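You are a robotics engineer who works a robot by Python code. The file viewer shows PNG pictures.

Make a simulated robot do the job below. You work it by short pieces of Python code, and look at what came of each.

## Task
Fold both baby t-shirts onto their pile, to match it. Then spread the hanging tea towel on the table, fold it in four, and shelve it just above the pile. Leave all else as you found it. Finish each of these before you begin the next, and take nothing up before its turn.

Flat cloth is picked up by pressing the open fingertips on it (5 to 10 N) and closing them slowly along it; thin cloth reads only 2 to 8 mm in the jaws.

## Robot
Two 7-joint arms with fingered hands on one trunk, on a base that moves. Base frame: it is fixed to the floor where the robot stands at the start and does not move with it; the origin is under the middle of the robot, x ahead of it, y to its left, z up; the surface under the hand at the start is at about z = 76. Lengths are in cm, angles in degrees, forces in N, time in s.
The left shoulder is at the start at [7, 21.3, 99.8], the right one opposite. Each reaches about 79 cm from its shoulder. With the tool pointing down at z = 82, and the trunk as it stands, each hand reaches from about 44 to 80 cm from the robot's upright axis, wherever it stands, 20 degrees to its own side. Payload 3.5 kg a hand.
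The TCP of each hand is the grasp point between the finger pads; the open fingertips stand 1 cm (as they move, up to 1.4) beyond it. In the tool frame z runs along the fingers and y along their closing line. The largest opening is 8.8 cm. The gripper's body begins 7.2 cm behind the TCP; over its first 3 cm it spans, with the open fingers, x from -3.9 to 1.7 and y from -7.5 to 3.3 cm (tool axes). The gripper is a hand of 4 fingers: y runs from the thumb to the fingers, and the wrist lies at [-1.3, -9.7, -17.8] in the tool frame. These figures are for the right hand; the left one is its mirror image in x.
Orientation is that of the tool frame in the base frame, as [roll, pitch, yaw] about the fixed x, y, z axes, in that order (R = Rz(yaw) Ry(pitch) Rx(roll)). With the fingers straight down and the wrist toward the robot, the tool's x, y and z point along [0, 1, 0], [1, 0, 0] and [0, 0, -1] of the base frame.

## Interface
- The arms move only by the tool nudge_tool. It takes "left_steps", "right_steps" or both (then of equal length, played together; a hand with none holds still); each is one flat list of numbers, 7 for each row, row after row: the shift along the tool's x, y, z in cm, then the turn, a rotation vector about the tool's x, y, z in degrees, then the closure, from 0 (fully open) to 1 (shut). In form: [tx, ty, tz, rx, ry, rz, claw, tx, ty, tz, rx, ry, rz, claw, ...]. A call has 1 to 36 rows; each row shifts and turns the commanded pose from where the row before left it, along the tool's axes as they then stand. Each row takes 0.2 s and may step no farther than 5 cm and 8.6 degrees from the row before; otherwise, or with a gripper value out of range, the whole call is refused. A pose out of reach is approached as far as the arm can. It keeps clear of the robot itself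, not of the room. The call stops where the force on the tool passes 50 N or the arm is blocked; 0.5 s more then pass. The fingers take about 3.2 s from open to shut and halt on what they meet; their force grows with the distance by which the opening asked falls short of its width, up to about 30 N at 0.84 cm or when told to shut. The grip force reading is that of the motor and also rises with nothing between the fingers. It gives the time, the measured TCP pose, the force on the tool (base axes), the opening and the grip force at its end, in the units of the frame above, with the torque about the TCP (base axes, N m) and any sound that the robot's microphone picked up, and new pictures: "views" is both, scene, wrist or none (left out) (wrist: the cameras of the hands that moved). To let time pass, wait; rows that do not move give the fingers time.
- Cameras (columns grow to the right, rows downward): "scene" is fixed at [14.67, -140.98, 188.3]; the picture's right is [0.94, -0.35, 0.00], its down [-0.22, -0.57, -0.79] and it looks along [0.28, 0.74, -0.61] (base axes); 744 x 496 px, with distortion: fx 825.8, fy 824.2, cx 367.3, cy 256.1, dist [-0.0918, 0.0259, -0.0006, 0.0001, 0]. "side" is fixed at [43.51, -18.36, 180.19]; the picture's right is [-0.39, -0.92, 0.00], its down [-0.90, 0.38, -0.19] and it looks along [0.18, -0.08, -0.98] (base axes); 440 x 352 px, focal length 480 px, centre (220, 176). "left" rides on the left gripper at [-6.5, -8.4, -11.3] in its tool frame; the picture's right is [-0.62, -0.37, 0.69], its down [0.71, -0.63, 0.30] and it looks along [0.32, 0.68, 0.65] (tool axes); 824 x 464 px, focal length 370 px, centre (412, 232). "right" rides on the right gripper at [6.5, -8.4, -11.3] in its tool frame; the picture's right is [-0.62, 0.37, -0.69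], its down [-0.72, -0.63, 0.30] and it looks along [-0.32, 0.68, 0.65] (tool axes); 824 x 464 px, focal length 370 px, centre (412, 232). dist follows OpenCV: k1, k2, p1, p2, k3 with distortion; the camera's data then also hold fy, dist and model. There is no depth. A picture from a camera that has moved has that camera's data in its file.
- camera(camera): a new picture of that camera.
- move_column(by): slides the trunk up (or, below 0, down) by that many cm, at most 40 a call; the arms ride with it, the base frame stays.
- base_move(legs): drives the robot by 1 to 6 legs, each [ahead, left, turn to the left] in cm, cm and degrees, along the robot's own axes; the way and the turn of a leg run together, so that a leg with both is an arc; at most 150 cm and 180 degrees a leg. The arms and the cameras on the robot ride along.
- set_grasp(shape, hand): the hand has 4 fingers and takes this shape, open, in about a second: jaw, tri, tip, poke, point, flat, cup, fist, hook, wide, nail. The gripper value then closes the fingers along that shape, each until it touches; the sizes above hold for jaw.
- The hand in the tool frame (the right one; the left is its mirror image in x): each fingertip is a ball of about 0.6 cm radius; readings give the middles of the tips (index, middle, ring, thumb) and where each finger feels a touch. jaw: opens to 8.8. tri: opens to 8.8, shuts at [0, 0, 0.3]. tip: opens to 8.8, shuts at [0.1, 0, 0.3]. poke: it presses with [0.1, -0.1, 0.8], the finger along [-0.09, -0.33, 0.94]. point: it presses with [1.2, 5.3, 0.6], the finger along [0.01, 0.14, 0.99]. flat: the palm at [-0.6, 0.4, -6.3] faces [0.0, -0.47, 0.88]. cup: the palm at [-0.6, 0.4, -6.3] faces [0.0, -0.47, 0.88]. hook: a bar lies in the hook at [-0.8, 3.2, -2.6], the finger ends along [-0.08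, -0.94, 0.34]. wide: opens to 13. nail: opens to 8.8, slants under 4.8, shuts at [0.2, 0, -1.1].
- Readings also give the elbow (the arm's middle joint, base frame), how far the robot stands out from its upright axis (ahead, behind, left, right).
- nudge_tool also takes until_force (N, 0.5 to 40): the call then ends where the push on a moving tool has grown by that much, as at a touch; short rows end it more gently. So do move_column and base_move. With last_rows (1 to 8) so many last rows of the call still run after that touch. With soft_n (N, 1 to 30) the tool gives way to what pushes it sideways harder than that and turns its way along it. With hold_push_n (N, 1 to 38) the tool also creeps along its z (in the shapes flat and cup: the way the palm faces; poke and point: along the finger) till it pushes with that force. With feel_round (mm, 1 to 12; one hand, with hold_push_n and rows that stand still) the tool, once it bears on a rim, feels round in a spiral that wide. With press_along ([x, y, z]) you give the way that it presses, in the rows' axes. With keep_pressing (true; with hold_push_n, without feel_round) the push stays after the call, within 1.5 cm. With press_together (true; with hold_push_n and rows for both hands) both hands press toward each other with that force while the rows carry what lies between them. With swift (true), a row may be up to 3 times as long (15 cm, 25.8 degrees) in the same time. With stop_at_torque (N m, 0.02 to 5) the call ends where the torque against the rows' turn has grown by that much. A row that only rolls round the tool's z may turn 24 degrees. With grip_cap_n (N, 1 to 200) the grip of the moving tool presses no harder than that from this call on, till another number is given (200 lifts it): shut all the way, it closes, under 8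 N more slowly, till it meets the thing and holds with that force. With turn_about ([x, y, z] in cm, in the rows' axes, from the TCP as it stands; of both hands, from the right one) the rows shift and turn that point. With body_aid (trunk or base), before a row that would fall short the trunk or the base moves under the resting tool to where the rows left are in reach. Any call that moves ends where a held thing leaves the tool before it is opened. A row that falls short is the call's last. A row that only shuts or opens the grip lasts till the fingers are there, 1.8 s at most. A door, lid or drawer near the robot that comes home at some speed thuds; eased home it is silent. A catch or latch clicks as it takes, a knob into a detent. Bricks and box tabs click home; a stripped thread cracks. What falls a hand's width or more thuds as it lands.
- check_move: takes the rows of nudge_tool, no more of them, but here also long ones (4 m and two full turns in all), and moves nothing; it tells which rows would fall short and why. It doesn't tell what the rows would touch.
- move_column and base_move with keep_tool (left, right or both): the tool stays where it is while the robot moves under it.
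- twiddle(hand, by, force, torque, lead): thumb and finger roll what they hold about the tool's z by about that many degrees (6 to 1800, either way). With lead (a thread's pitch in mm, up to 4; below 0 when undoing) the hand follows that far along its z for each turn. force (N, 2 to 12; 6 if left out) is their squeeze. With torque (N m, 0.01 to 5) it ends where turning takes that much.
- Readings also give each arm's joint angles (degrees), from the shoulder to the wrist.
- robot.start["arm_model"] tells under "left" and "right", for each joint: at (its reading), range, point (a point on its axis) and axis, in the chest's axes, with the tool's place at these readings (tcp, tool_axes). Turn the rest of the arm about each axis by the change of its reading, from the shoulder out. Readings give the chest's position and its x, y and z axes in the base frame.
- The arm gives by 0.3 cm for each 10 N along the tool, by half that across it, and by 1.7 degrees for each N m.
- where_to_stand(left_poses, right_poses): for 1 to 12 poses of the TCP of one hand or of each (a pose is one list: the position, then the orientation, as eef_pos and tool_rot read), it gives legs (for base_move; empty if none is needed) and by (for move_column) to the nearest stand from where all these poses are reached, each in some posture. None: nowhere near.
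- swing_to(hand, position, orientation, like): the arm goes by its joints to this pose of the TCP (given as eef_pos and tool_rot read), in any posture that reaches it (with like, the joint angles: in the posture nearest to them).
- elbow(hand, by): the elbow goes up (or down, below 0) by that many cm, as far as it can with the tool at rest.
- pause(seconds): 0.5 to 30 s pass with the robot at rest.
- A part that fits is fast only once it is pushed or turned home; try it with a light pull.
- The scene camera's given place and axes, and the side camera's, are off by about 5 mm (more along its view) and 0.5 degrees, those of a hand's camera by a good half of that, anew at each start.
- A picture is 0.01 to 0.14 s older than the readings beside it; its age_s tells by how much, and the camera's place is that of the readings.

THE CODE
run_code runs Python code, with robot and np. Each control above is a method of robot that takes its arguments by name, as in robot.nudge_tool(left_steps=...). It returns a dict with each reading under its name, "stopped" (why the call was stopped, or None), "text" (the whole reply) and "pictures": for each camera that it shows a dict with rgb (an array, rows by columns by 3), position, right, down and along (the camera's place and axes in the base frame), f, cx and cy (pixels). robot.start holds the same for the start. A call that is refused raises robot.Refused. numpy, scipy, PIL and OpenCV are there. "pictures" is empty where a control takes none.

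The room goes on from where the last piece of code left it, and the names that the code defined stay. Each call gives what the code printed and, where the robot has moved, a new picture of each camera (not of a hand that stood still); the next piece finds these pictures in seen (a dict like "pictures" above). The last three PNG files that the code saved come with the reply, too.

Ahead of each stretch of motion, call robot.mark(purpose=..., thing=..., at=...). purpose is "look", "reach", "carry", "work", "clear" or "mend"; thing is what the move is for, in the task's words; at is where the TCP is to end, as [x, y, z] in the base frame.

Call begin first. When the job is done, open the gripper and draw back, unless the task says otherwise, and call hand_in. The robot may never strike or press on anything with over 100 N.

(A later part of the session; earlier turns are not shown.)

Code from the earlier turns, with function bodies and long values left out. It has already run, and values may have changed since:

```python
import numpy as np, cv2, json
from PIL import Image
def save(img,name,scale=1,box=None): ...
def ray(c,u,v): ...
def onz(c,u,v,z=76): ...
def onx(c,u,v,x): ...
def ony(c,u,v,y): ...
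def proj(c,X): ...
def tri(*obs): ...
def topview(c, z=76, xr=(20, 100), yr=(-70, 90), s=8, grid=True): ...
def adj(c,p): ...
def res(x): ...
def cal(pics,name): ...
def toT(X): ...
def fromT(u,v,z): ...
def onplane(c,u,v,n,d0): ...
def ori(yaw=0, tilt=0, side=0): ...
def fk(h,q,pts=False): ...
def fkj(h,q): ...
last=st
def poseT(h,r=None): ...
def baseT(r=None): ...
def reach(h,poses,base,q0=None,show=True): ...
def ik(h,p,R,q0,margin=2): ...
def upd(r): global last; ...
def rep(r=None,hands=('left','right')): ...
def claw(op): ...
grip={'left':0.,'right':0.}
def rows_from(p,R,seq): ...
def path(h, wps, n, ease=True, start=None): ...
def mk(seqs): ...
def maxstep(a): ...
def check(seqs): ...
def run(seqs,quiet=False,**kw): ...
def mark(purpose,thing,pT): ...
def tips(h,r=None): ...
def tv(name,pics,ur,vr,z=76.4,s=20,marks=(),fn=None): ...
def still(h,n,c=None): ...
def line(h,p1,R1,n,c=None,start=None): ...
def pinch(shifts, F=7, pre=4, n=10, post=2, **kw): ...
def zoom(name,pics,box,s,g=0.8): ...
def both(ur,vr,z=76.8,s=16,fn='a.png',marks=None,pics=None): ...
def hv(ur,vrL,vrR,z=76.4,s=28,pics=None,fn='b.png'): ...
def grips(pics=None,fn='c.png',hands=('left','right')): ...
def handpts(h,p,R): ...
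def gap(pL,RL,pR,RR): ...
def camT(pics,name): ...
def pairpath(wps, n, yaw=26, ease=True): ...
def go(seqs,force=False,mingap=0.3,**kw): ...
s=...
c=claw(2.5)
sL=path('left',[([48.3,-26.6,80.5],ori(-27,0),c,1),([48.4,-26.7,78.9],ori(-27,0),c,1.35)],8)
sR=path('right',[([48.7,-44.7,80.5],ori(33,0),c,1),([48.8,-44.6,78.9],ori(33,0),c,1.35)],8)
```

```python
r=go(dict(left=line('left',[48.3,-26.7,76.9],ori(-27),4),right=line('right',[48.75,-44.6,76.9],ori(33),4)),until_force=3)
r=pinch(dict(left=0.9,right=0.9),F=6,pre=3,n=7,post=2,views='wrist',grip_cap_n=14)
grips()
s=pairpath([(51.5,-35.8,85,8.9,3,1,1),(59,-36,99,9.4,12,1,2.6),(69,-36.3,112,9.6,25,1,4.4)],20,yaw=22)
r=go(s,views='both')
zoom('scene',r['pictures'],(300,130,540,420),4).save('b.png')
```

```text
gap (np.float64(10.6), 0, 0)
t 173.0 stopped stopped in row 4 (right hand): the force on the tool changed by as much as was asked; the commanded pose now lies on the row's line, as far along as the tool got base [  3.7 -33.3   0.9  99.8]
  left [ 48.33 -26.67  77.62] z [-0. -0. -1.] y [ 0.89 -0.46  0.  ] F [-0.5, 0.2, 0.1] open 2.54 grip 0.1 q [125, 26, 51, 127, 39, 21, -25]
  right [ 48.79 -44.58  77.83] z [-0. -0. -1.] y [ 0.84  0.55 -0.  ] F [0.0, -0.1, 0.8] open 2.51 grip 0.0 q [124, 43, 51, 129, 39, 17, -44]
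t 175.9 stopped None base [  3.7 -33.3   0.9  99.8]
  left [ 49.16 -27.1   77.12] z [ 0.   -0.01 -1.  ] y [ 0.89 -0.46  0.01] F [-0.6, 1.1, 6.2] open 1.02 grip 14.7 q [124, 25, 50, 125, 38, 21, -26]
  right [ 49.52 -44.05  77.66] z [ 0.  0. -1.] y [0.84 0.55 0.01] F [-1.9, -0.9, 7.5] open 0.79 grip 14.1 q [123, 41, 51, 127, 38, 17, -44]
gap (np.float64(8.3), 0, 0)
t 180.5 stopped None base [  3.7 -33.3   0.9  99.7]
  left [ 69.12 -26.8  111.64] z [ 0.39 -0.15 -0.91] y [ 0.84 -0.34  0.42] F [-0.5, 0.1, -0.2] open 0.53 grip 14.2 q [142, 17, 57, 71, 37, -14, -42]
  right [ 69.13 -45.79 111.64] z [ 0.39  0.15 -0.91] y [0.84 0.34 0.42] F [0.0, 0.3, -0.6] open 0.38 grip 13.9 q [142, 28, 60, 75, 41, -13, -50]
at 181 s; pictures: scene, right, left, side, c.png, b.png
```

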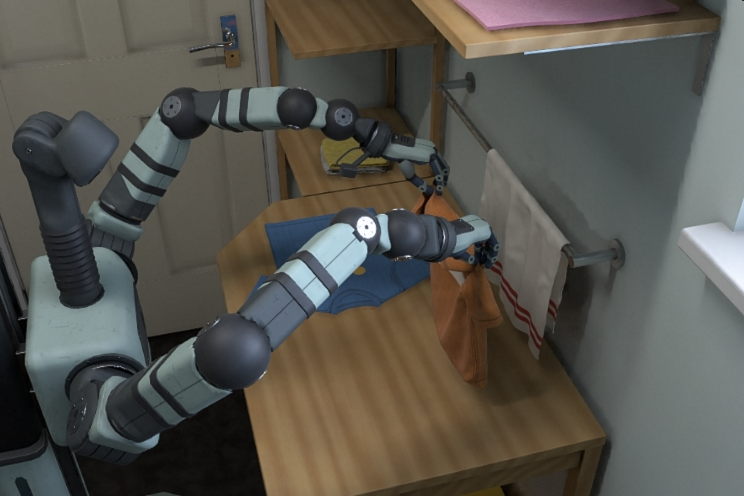

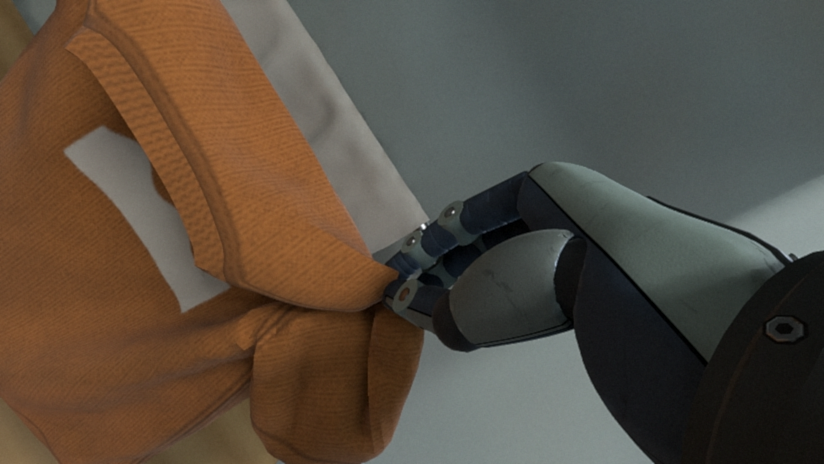

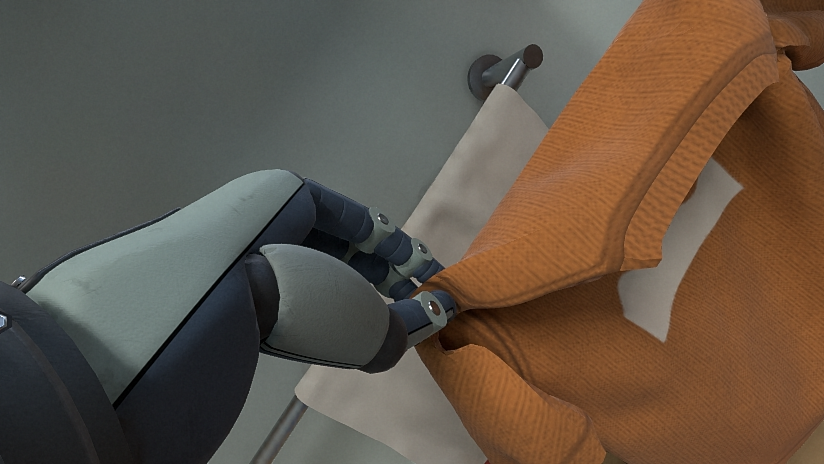

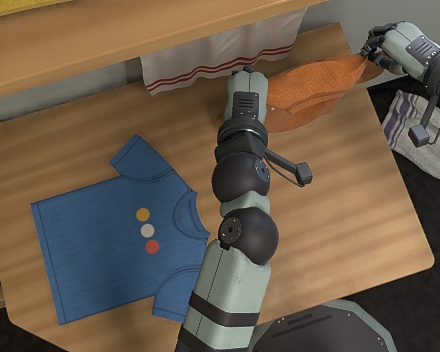

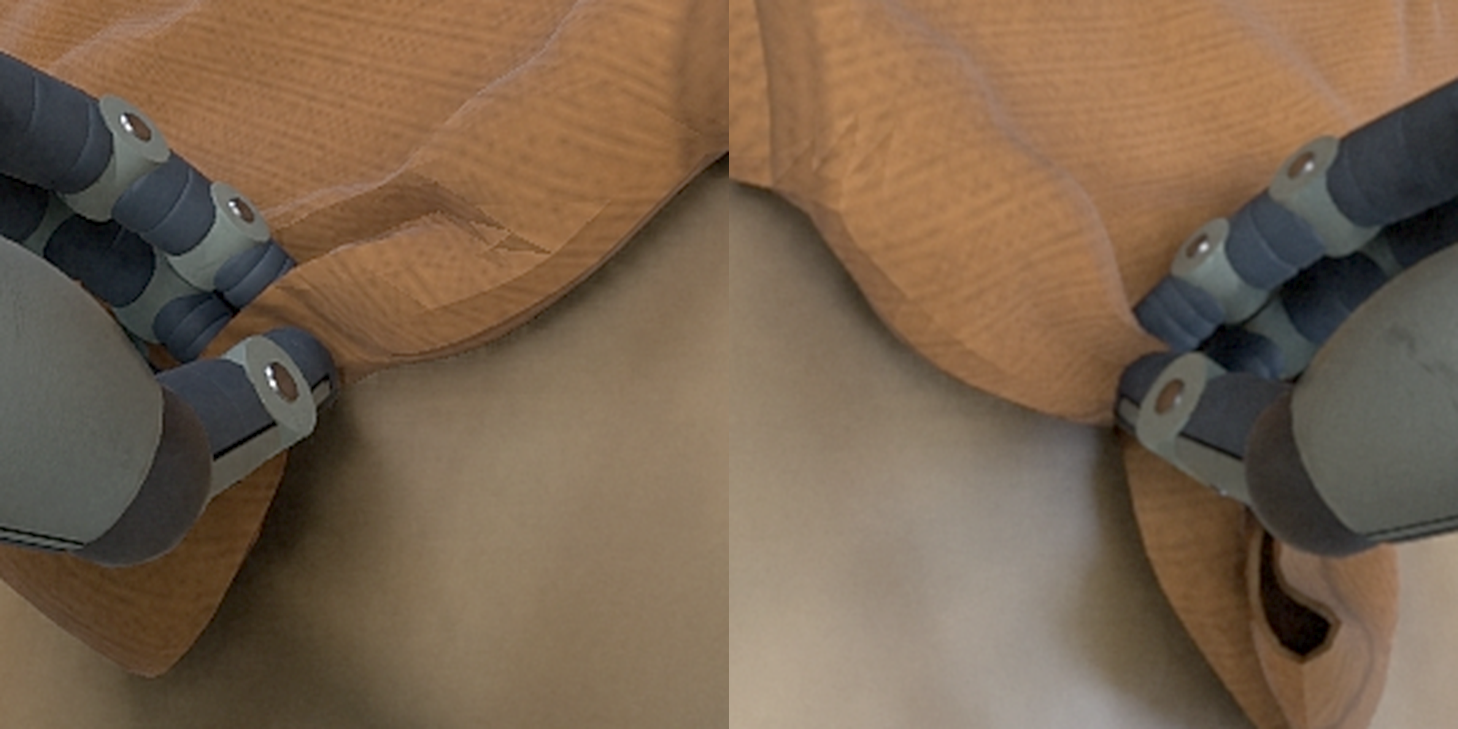

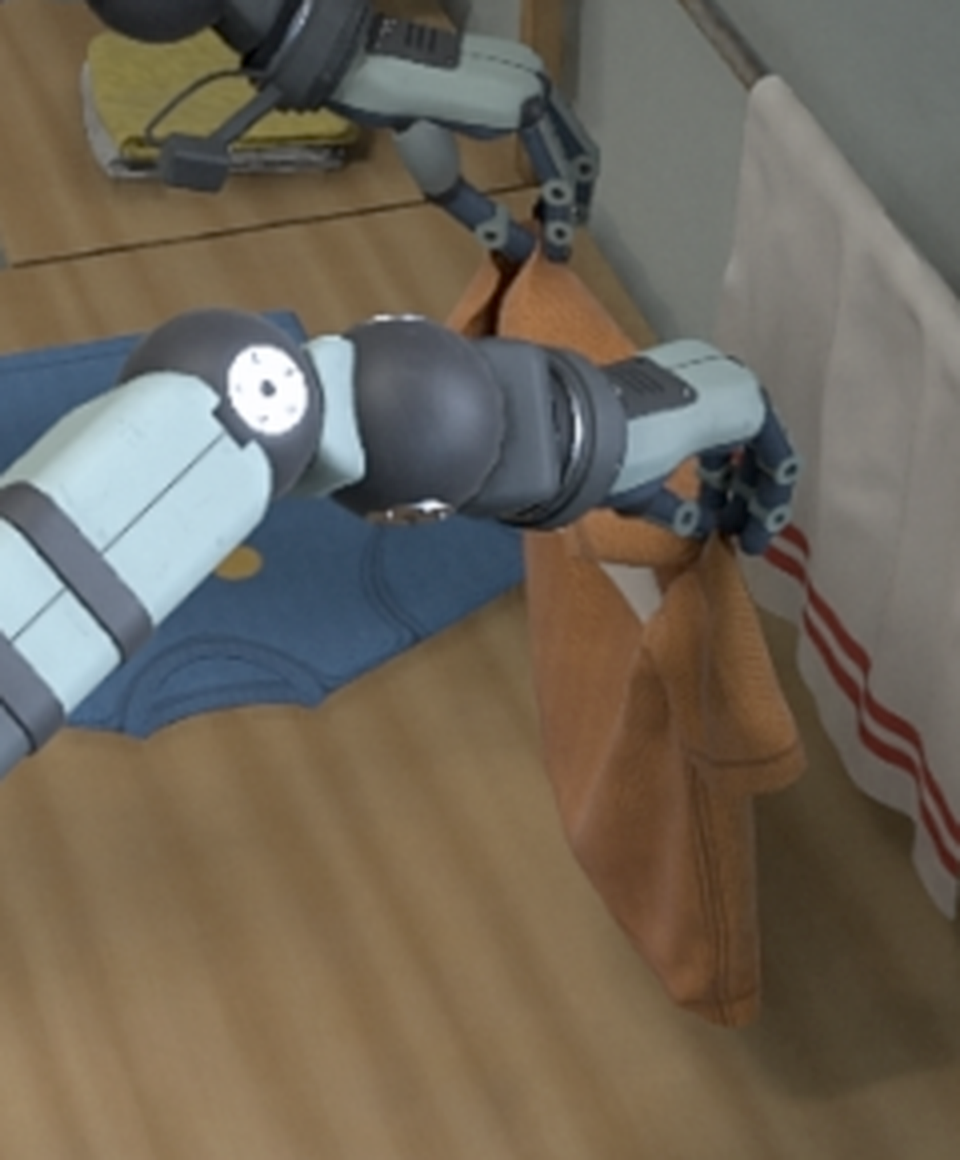

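```python
s=pairpath([(75,-36.4,109.5,10.0,25,1,1),(72,-36.4,104.5,10.0,18,1,1.7),(63,-36.4,96.5,10.0,0,1,3.2),(53,-36.4,89,10.0,-22,1,4.7),(46,-36.4,84.5,10.0,-35,1,5.7)],28,yaw=20)
r=go(s,views='both')
pc=both((32,84),(-60,-10),z=76.8,s=14)
zoom('scene',r['pictures'],(270,290,520,470),4).save('b.png')
```

```text
gap (np.float64(3.7), 0, 0)
t 187.8 stopped None base [  3.7 -33.3   0.9  99.8]
  left [ 46.1  -26.55  84.5 ] z [-0.54  0.19 -0.82] y [ 0.77 -0.28 -0.57] F [-0.3, -0.6, 0.1] open 0.48 grip 14.2 q [131, 12, 57, 100, 59, -33, -24]
  right [ 45.93 -46.25  84.57] z [-0.54 -0.19 -0.82] y [ 0.77  0.28 -0.57] F [-0.3, 0.3, -0.1] open 0.4 grip 13.9 q [132, 25, 56, 107, 64, -30, -31]
at 188 s; pictures: scene, right, left, side, a.png, b.png
```

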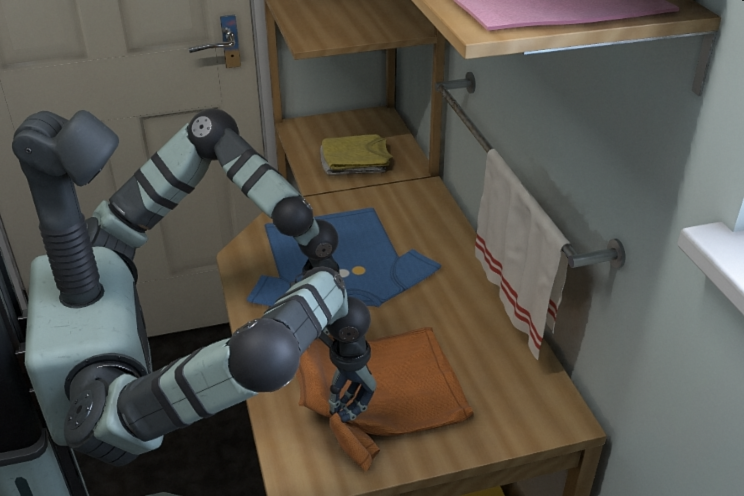

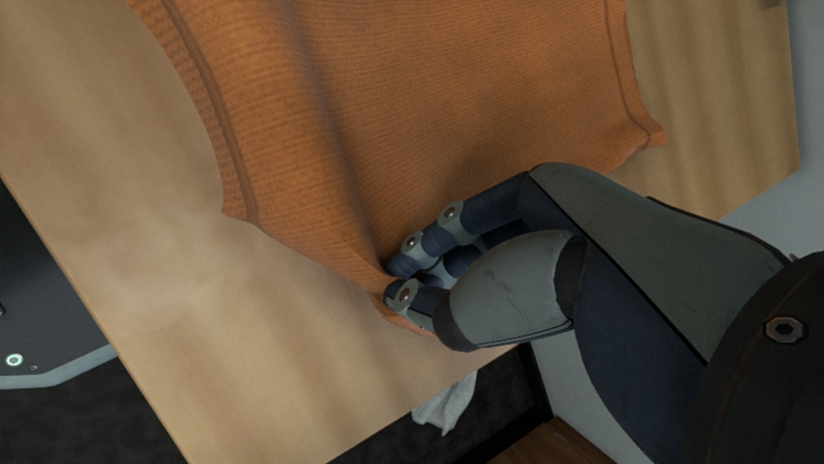

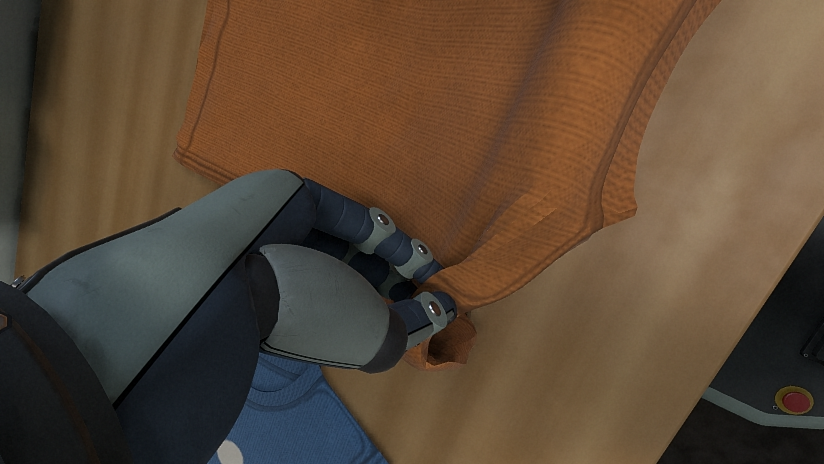

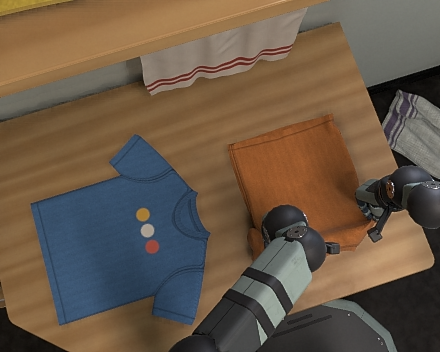

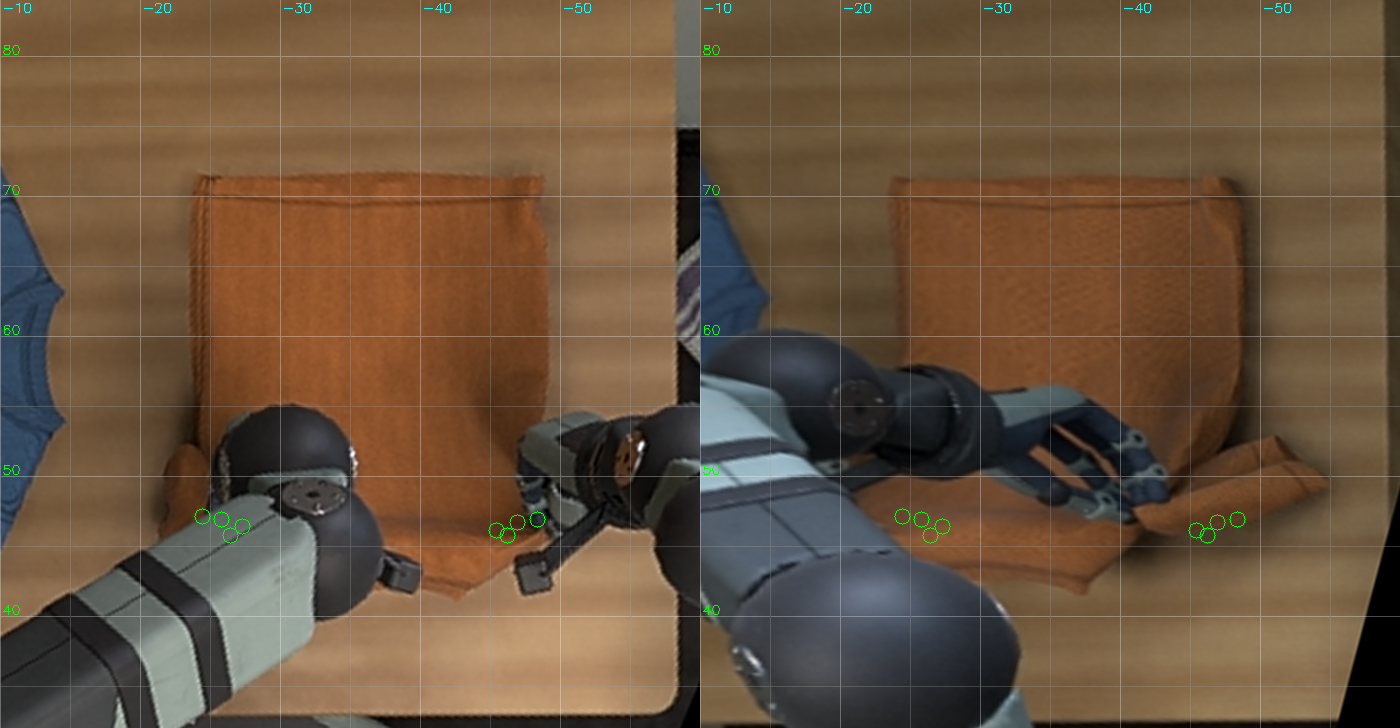

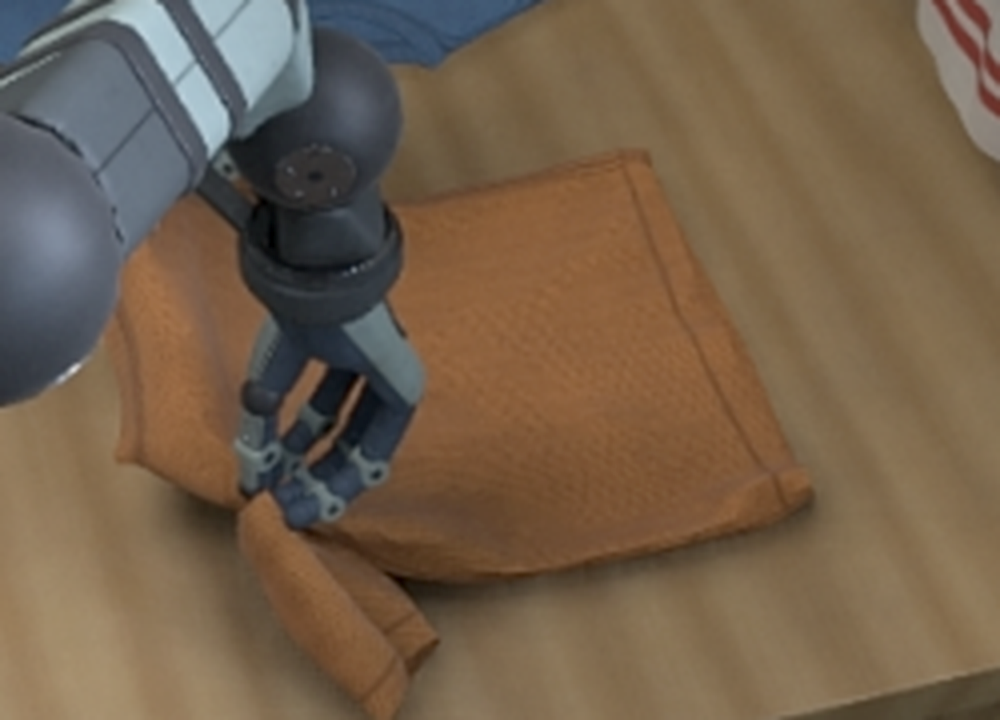

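```python
s=pairpath([(45,-36.9,81,10.0,-30,1,1),(43.5,-36.6,78.6,10.0,-18,1,2)],8,yaw=20)
r=go(s)
c=claw(3.0)
s=pairpath([(43,-36.6,78.8,10.2,-5,c,6),(43.5,-36.6,83,11.5,0,c,9),(46,-36.6,88,15.5,0,c,14)],14,yaw=22,ease=False)
r=go(s,views='wrist')
hv((34,76),(-44,-12),(-60,-28),z=77,s=20)
pc=both((32,84),(-60,-10),z=76.8,s=14)
```

```text
gap (np.float64(3.7), 0, 0)
t 190.8 stopped None base [  3.7 -33.3   0.9  99.8]
  left [ 43.5  -26.6   78.62] z [-0.29  0.11 -0.95] y [ 0.89 -0.32 -0.31] F [-0.2, -0.7, 0.4] open 0.48 grip 14.5 q [127, 20, 59, 124, 54, -1, -10]
  right [ 43.48 -46.66  78.57] z [-0.29 -0.11 -0.95] y [ 0.89  0.32 -0.31] F [0.1, 0.4, 0.0] open 0.38 grip 14.0 q [128, 36, 56, 130, 57, 1, -19]
gap (np.float64(6.9), 0, 0)
t 194.3 stopped None base [  3.7 -33.3   0.9  99.8]
  left [ 45.94 -21.01  87.97] z [ 0. -0. -1.] y [ 0.93 -0.38  0.  ] F [-0.1, -0.3, -0.1] open 2.78 grip 0.0 q [143, 41, 58, 135, 53, 4, -20]
  right [ 45.97 -52.14  88.  ] z [ 0. -0. -1.] y [0.93 0.38 0.  ] F [0.0, 0.0, 0.0] open 2.99 grip 0.0 q [142, 59, 60, 137, 61, 2, -34]
at 194 s; pictures: scene, right, left, side, b.png, a.png
```

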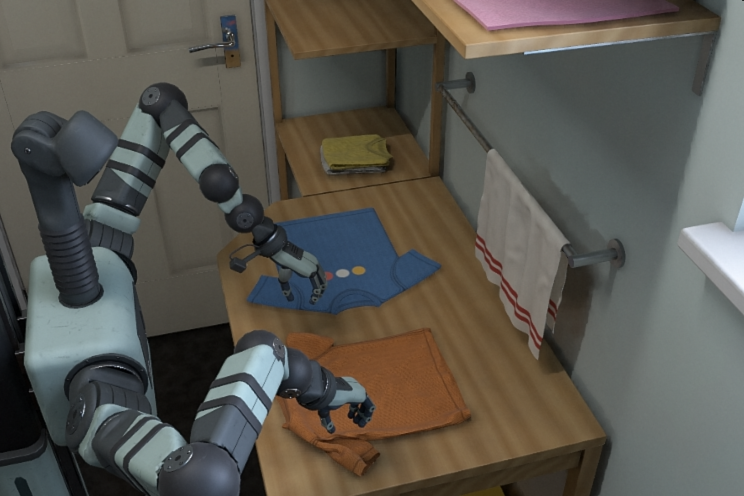

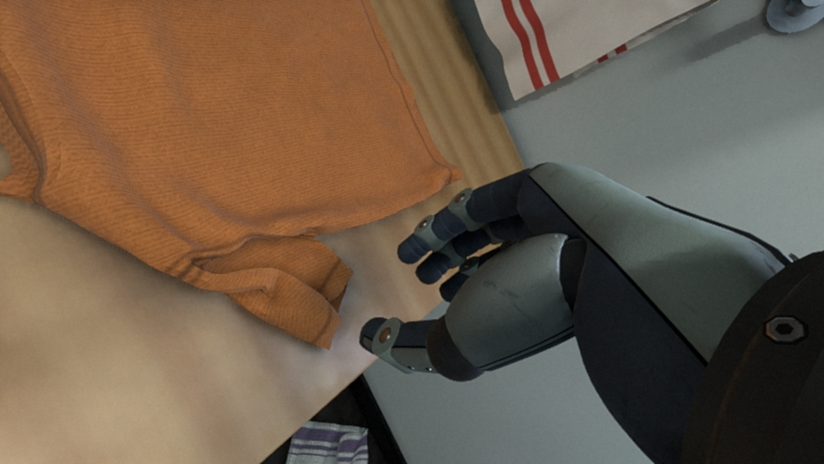

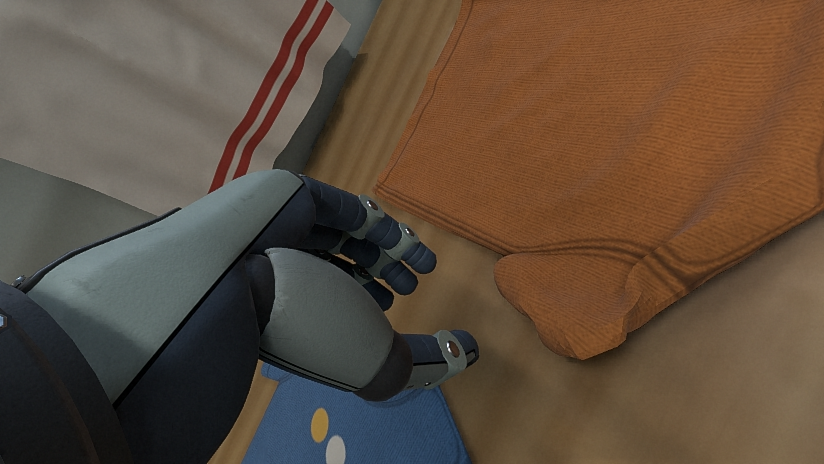

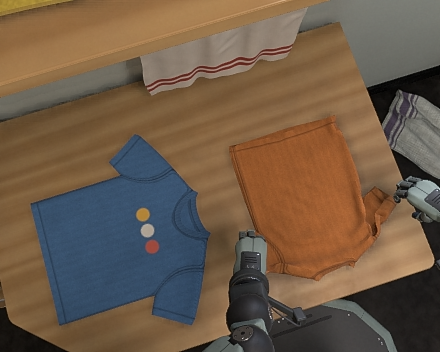

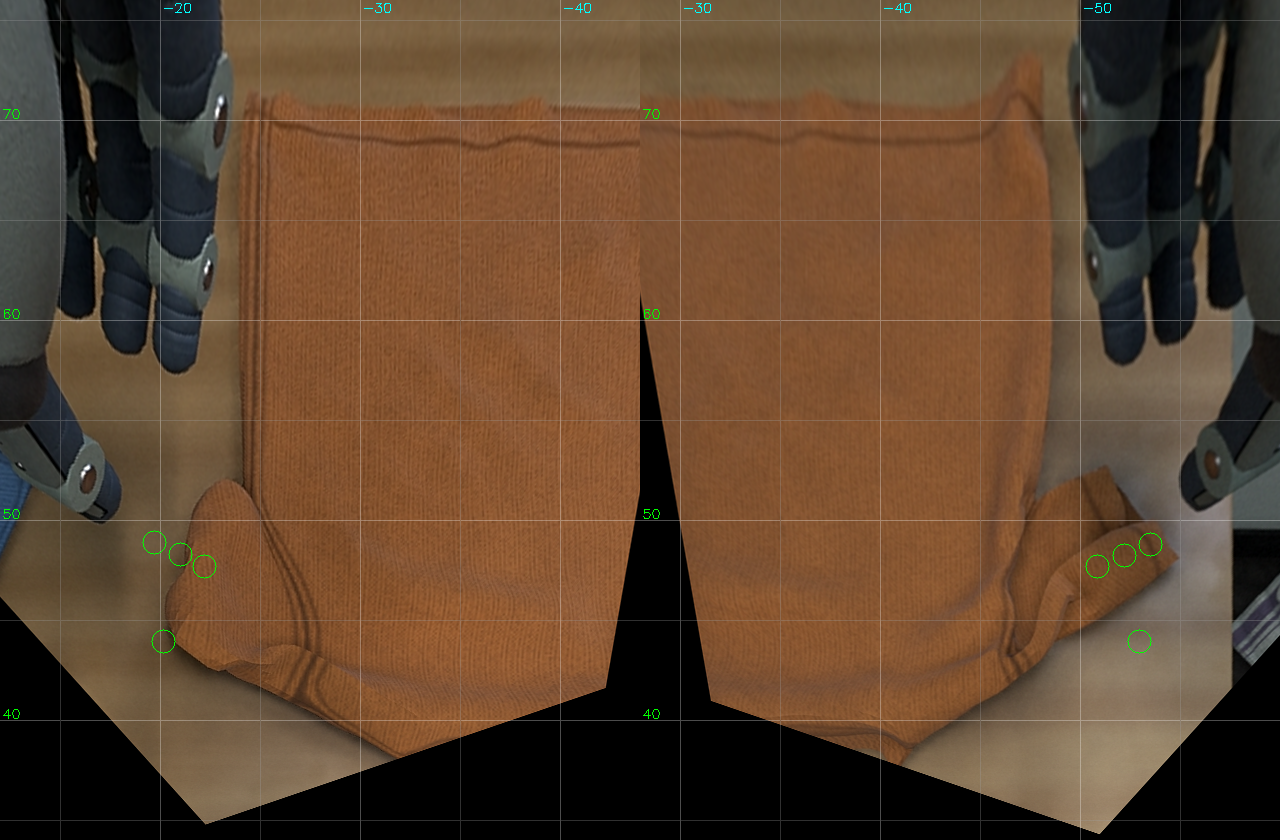

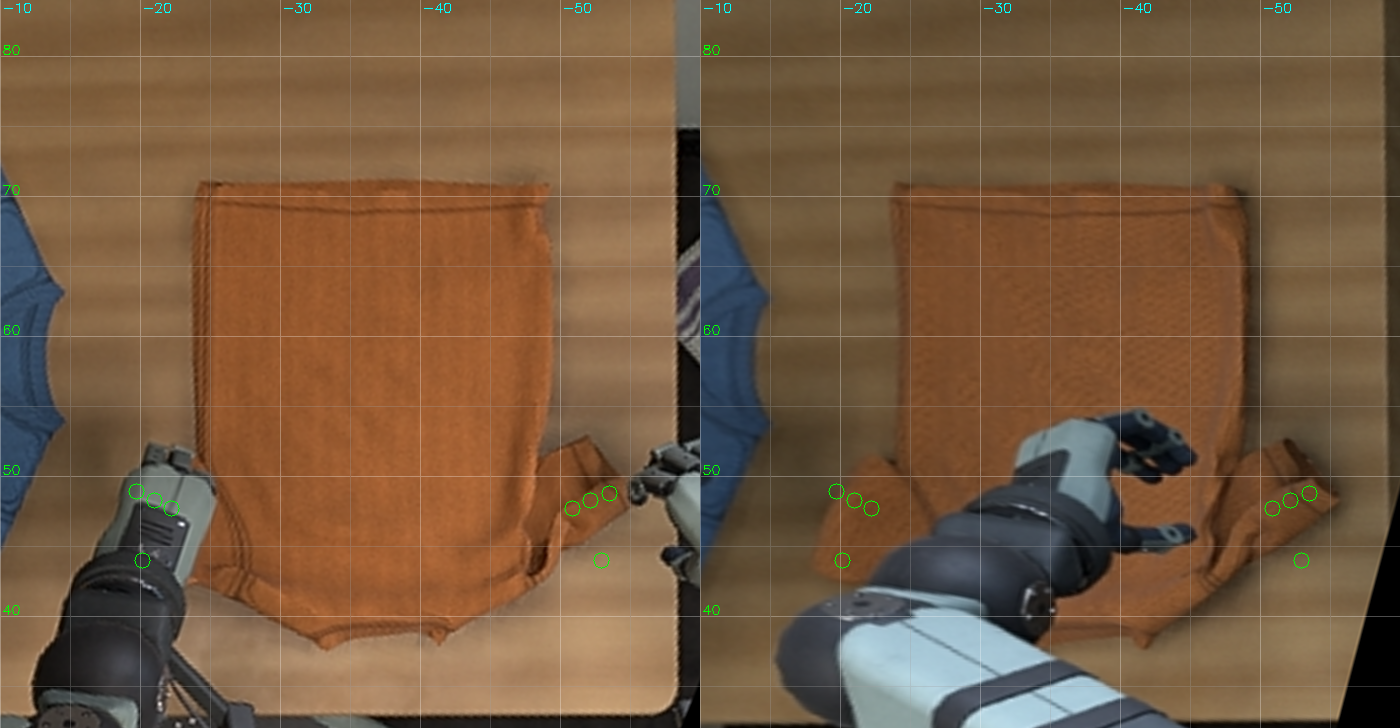

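```python
cS=camT(seen,'scene')
zoom('scene',seen,(0,180,260,496),3.4,0.8).save('a.png')
for p in [(132,262),(140,320),(147,385),(100,300),(30,265)]: print(p,[ony(cS,*p,v).round(1) for v in(-19,-33,-47)])
for b in ([9,-36.6,0,99.7],[11,-36.6,0,99.7]):
    print(b)
    reach('left',[([68,-25.5,77],ori(-85)),([68,-29,80],ori(-85,-18,0)),([68,-32.5,79],ori(-85,-33))],b)
    reach('right',[([46.5,-22,77],ori(70)),([46.5,-29,84],ori(80,18)),([46.5,-36,79],ori(90,33))],b)
    reach('right',[([68,-47.5,77],ori(85)),([68,-41,79],ori(85,-33))],b)
    reach('left',[([49.5,-52,77],ori(-65)),([48,-44,86],ori(-80,18)),([47.5,-35,80],ori(-95,33))],b)
    print('half')
    for h,sg in(('left',1),('right',-1)):
        reach(h,[([41,-37+5.3*sg,77],ori(-30*sg)),([55,-37+5.3*sg,90],ori(-40*sg,-10)),([68,-37+5.3*sg,80],ori(-45*sg,-25))],b)
```

```text
(132, 262) [array([ 16.8, -19. , 100.8]), array([ 18., -33., 111.]), array([ 19.3, -47. , 121.3])]
(140, 320) [array([ 15.9, -19. ,  87.4]), array([ 17.3, -33. ,  99.2]), array([ 18.6, -47. , 111. ])]
(147, 385) [array([ 14.4, -19. ,  70.5]), array([ 15.9, -33. ,  84.3]), array([ 17.4, -47. ,  98.1])]
(100, 300) [array([  9.9, -19. ,  93.6]), array([ 11.9, -33. , 104.7]), array([ 13.9, -47. , 115.7])]
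(30, 265) [array([  0. , -19. , 103.5]), array([  3.2, -33. , 113.5]), array([  6.4, -47. , 123.4])]
[9, -36.6, 0, 99.7]
l [ 68.  -25.5  77. ] err 0.0 0.0 [110.  20.  38.  64.   8. -50. -95.] elbow [ 43.  -7. 107.] wrist [ 68. -16.  95.]
l [ 68 -29  80] err 0.0 0.0 [116.   2.  32.  58.  19. -55. -89.] elbow [ 43. -16. 110.] wrist [ 69. -25. 100.]
l [ 68.  -32.5  79. ] err 0.0 0.0 [111. -16.  18.  41.  20. -66. -82.] elbow [ 43. -24. 107.] wrist [ 69. -34.  99.]
r [ 46.5 -22.   77. ] err 0.0 0.0 [110.   2.  70. 107.  35.   8. -54.] elbow [ 44. -56. 109.] wrist [ 44. -32.  95.]
r [ 46.5 -29.   84. ] err 0.0 0.0 [109.  32.  71. 124.  20.   4. -76.] elbow [ 41. -71. 108.] wrist [ 45. -44.  98.]
r [ 46.5 -36.   79. ] err 0.0 0.0 [  95.   50.   63.  121.    2.  -17. -106.] elbow [ 37. -79. 100.] wrist [ 48. -54.  89.]
r [ 68.  -47.5  77. ] err 0.0 0.0 [ 108.   21.   44.   64.   16.  -49. -100.] elbow [ 43. -66. 107.] wrist [ 68. -57.  95.]
r [ 68 -41  79] err 0.0 0.0 [111. -16.  20.  41.  23. -65. -85.] elbow [ 43. -49. 107.] wrist [ 69. -40.  99.]
l [ 49.5 -52.   77. ] err 0.0 0.0 [113.  -2.  65. 101.  32.   5. -50.] elbow [ 43. -19. 110.] wrist [ 47. -43.  95.]
l [ 48 -44  86] err 0.0 0.0 [116.  30.  67. 121.  17.  -1. -73.] elbow [ 40.  -3. 110.] wrist [ 47. -29. 100.]
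l [ 47.5 -35.   80. ] err 0.0 0.0 [ 101.   49.   57.  116.   -0.  -28. -106.] elbow [ 37.   6. 102.] wrist [ 50. -17.  90.]
half
l [ 41.  -31.7  77. ] err 1.5 6.8 [101.  23.  87. 142.  82.  23.  -2.] elbow [ 43.  -6. 105.] wrist [ 36. -28.  96.]
l [ 55.  -31.7  90. ] err 0.0 0.0 [124.  28.  78. 107.  65. -12. -45.] elbow [ 39.  -4. 115.] wrist [ 51. -27. 109.]
l [ 68.  -31.7  80. ] err 0.0 0.0 [112.  -5.  41.  49.  46. -46. -66.] elbow [ 44. -20. 109.] wrist [ 68. -30. 100.]
r [ 41.  -42.3  77. ] err 1.7 7.8 [ 99.  27.  89. 142.  82.  22.  -5.] elbow [ 43. -68. 104.] wrist [ 37. -46.  96.]
r [ 55.  -42.3  90. ] err 0.0 0.0 [124.  30.  79. 107.  65. -12. -46.] elbow [ 38. -70. 114.] wrist [ 51. -47. 109.]
r [ 68.  -42.3  80. ] err 0.0 0.0 [112.  -4.  42.  50.  47. -45. -68.] elbow [ 44. -54. 109.] wrist [ 68. -44. 100.]
[11, -36.6, 0, 99.7]
l [ 68.  -25.5  77. ] err 0.0 0.0 [112.  23.  39.  72.  11. -46. -96.] elbow [ 44.  -5. 108.] wrist [ 68. -16.  95.]
l [ 68 -29  80] err 0.0 0.0 [119.   5.  35.  66.  23. -50. -91.] elbow [ 45. -14. 112.] wrist [ 69. -25. 100.]
l [ 68.  -32.5  79. ] err 0.0 0.0 [115. -14.  26.  51.  29. -59. -87.] elbow [ 45. -23. 109.] wrist [ 69. -34.  99.]
r [ 46.5 -22.   77. ] err 0.0 0.0 [111.   2.  71. 111.  37.  11. -51.] elbow [ 46. -56. 109.] wrist [ 44. -32.  95.]
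r [ 46.5 -29.   84. ] err 0.0 0.0 [109.  32.  73. 128.  22.   7. -75.] elbow [ 43. -71. 108.] wrist [ 45. -44.  98.]
r [ 46.5 -36.   79. ] err 0.0 0.0 [  94.   52.   64.  125.    3.  -14. -108.] elbow [ 38. -79. 100.] wrist [ 48. -54.  89.]
r [ 68.  -47.5  77. ] err 0.0 0.0 [ 110.   24.   46.   72.   19.  -45. -102.] elbow [ 44. -68. 108.] wrist [ 68. -57.  95.]
r [ 68 -41  79] err 0.0 0.0 [115. -13.  28.  51.  33. -59. -91.] elbow [ 45. -50. 109.] wrist [ 69. -40.  99.]
l [ 49.5 -52.   77. ] err 0.0 0.0 [114.  -2.  66. 105.  33.   8. -47.] elbow [ 45. -19. 110.] wrist [ 47. -43.  95.]
l [ 48 -44  86] err 0.0 0.0 [115.  31.  69. 125.  18.   2. -72.] elbow [ 42.  -2. 110.] wrist [ 47. -29. 100.]
l [ 47.5 -35.   80. ] err 0.0 0.0 [ 101.   52.   58.  121.    1.  -25. -107.] elbow [ 38.   6. 102.] wrist [ 50. -17.  90.]
half
l [ 41.  -31.7  77. ] err 2.2 10.0 [104.  19.  86. 142.  82.  18.   3.] elbow [ 46.  -8. 106.] wrist [ 38. -29.  96.]
l [ 55.  -31.7  90. ] err 0.0 0.0 [126.  29.  79. 112.  64. -12. -41.] elbow [ 40.  -3. 115.] wrist [ 51. -27. 109.]
l [ 68.  -31.7  80. ] err 0.0 0.0 [114.  -1.  48.  58.  51. -39. -67.] elbow [ 45. -18. 110.] wrist [ 68. -30. 100.]
r [ 41.  -42.3  77. ] err 2.4 11.1 [102.  23.  88. 142.  82.  17.  -1.] elbow [ 45. -67. 105.] wrist [ 38. -45.  96.]
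r [ 55.  -42.3  90. ] err 0.0 0.0 [125.  31.  79. 113.  65. -12. -42.] elbow [ 40. -71. 115.] wrist [ 51. -47. 109.]
r [ 68.  -42.3  80. ] err 0.0 0.0 [114.   1.  49.  59.  52. -38. -68.] elbow [ 45. -56. 110.] wrist [ 68. -44. 100.]
at 194 s; pictures: a.png
```

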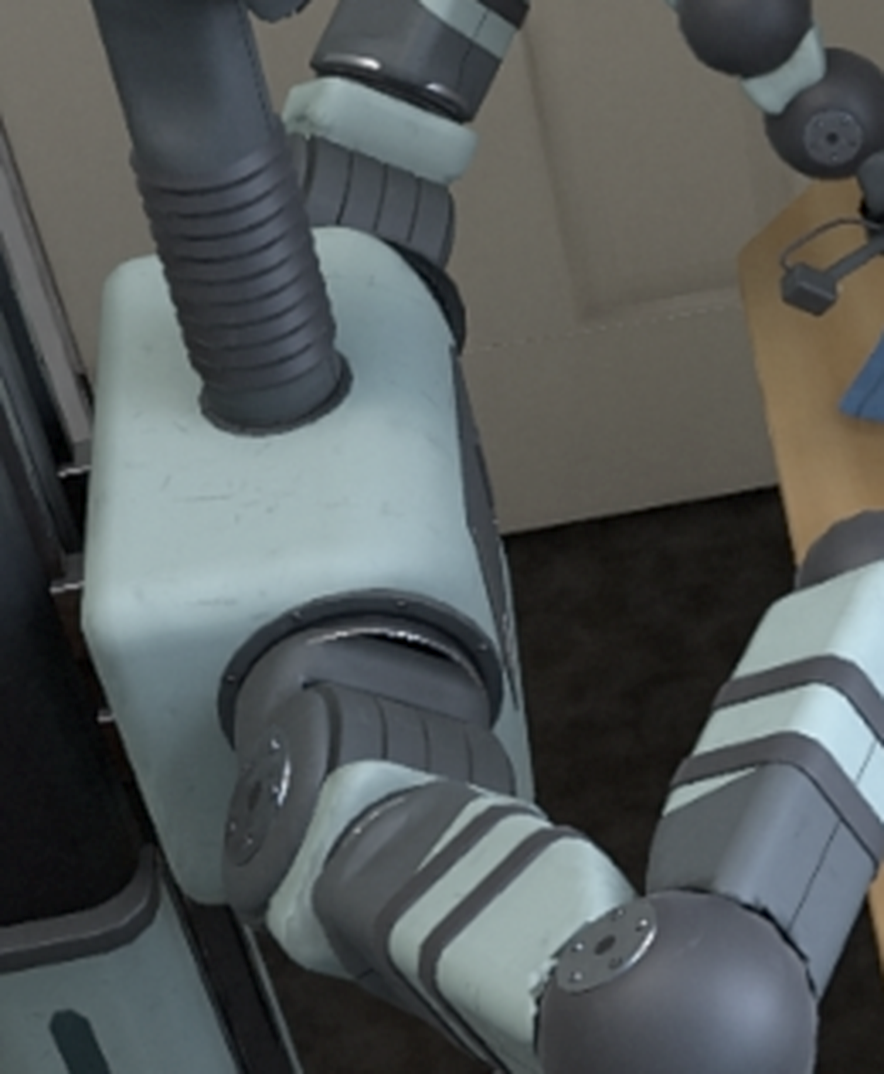

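```python
mark('reach','orange baby t-shirt',[57,-24,77.4])
r=upd(robot.base_move(legs=[[5,-3.3,0]])); rep()
sL=path('left',[([64,-24.5,86],ori(-65,0),claw(2.4),2),([68.2,-25.35,80.5],ori(-85,0),claw(2.3),3.2)],16)
sR=path('right',[([48,-34,87],ori(55,0),claw(3.0),2),([46.5,-22.5,81.5],ori(70,0),claw(3.0),3.2)],16)
r=go(dict(left=sL,right=sR),views='wrist')
Image.fromarray(np.hstack([tv('left',last['pictures'],(56,78),(-38,-16),76.6,30,list(tips('left'))),tv('right',last['pictures'],(36,58),(-36,-14),77.3,30,list(tips('right')))])).save('b.png')
```

```text
t 195.9 stopped None base [  9.1 -36.4   0.6  99.8]
  left [ 50.87 -24.3   88.02] z [ 0. -0. -1.] y [ 0.93 -0.38  0.  ] F [-0.3, 0.2, -0.1] open 2.78 grip 0.0 q [143, 41, 58, 135, 53, 4, -20]
  right [ 50.94 -55.4   88.02] z [ 0. -0. -1.] y [0.93 0.38 0.  ] F [-0.2, -0.4, -0.2] open 2.99 grip 0.1 q [142, 59, 60, 137, 61, 2, -34]
gap (np.float64(8.2), 0, 6)
t 200.1 stopped None base [  9.1 -36.4   0.6  99.8]
  left [ 68.33 -25.24  80.5 ] z [-0. -0. -1.] y [ 0.08 -1.    0.  ] F [-0.4, 0.3, 0.1] open 2.42 grip 0.0 q [112, 21, 45, 64, 20, -52, -101]
  right [ 46.53 -22.5   81.46] z [-0.  0. -1.] y [0.35 0.94 0.  ] F [0.1, -0.2, -0.2] open 2.99 grip 0.0 q [119, 4, 70, 111, 35, 3, -48]
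at 200 s; pictures: scene, right, left, side, b.png
```

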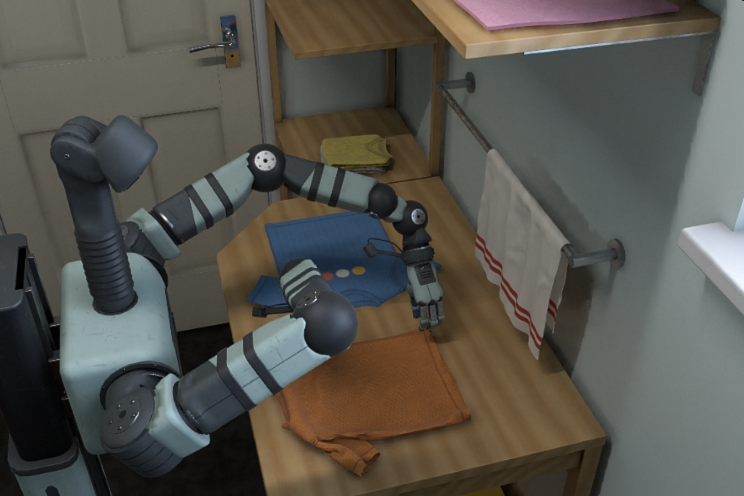

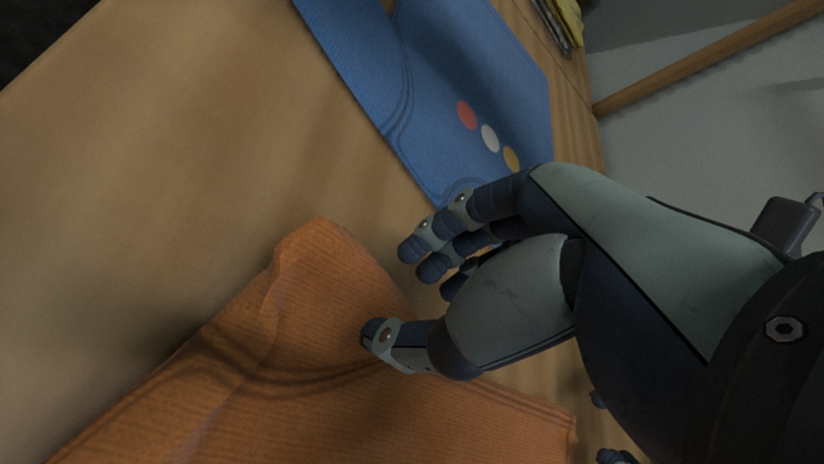

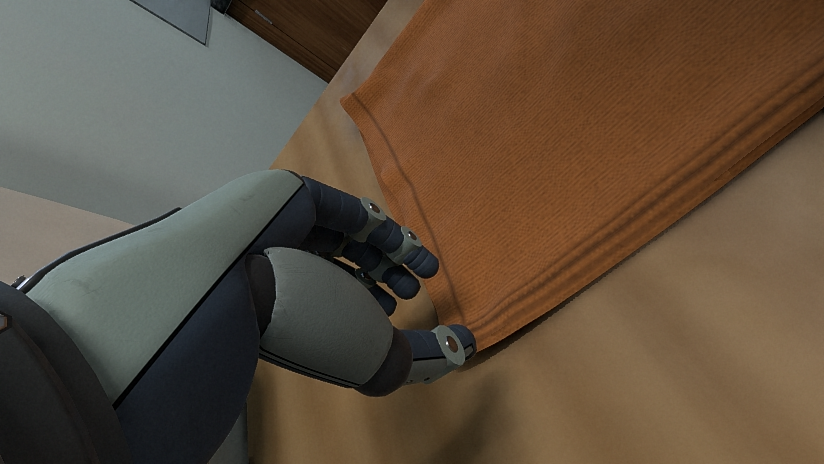

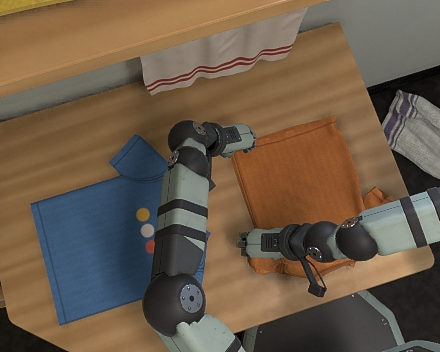

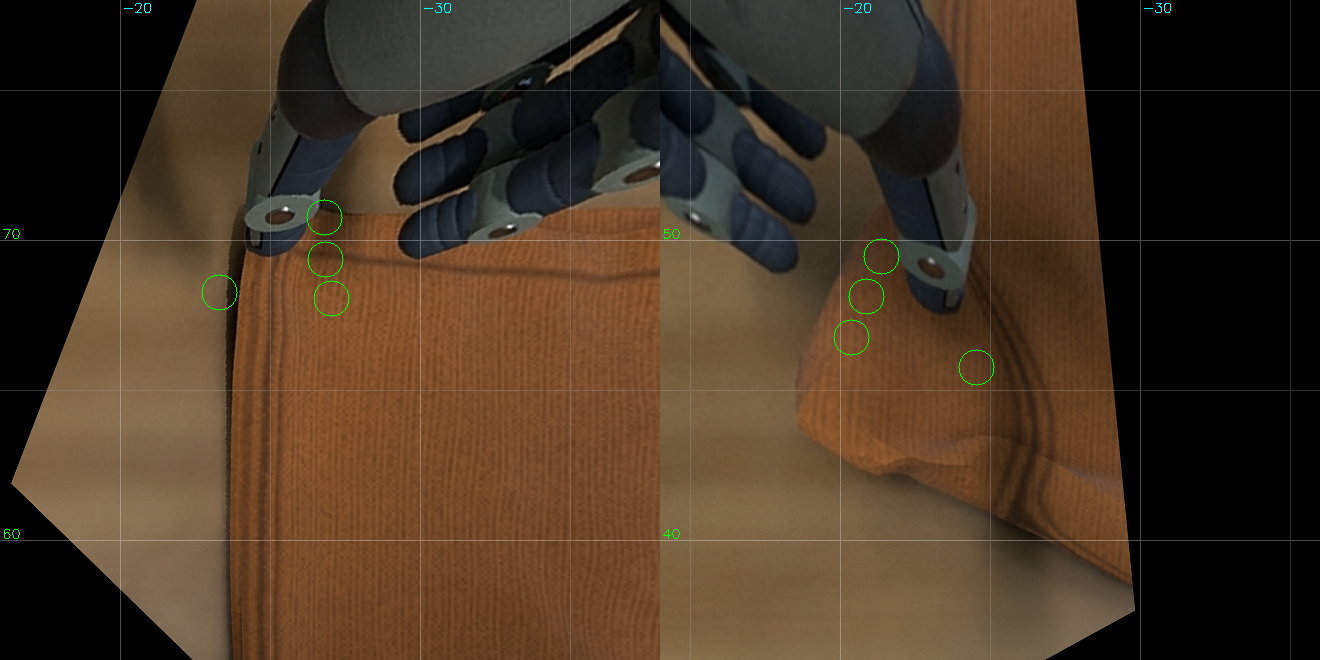

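```python
sL=path('left',[([68.2,-25.35,79.2],ori(-85,0),grip['left'],1),([68.2,-25.35,76.9],ori(-85,0),grip['left'],2.2)],8,ease=False)
sR=path('right',[([45.7,-20.9,79.8],ori(72,0),grip['right'],1),([45.7,-20.9,76.9],ori(72,0),grip['right'],2.2)],8,ease=False)
r=go(dict(left=sL,right=sR),until_force=3)
r=pinch(dict(left=0.9,right=-1.4),F=6,pre=4,n=8,post=2,views='wrist',grip_cap_n=16)
grips()
pc=both((32,80),(-60,-10),z=76.8,s=14)
```

```text
gap (np.float64(9.9), 0, 5)
t 202.9 stopped stopped in row 8 (right hand): the force on the tool changed by as much as was asked; the commanded pose now lies on the row's line, as far along as the tool got base [  9.1 -36.4   0.6  99.8]
  left [ 68.19 -25.37  77.49] z [-0. -0. -1.] y [ 0.08 -1.    0.  ] F [-0.1, 0.0, 0.3] open 2.42 grip 0.1 q [109, 20, 45, 64, 18, -50, -101]
  right [ 45.7  -20.89  77.72] z [-0. -0. -1.] y [ 0.31  0.95 -0.  ] F [-0.5, 0.1, 1.3] open 3.04 grip 0.1 q [115, 0, 67, 108, 32, 6, -51]
t 206.0 stopped None base [  9.1 -36.4   0.6  99.8]
  left [ 68.28 -26.19  77.2 ] z [ 0. -0. -1.] y [ 0.09 -1.    0.  ] F [0.0, 1.4, 5.4] open 0.95 grip 16.0 q [108, 19, 45, 63, 17, -49, -101]
  right [ 45.25 -22.08  77.57] z [-0.  0. -1.] y [0.3  0.95 0.  ] F [-0.8, 2.4, 7.0] open 0.82 grip 15.3 q [115, 2, 66, 111, 31, 8, -52]
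at 206 s; pictures: scene, right, left, side, c.png, a.png
```

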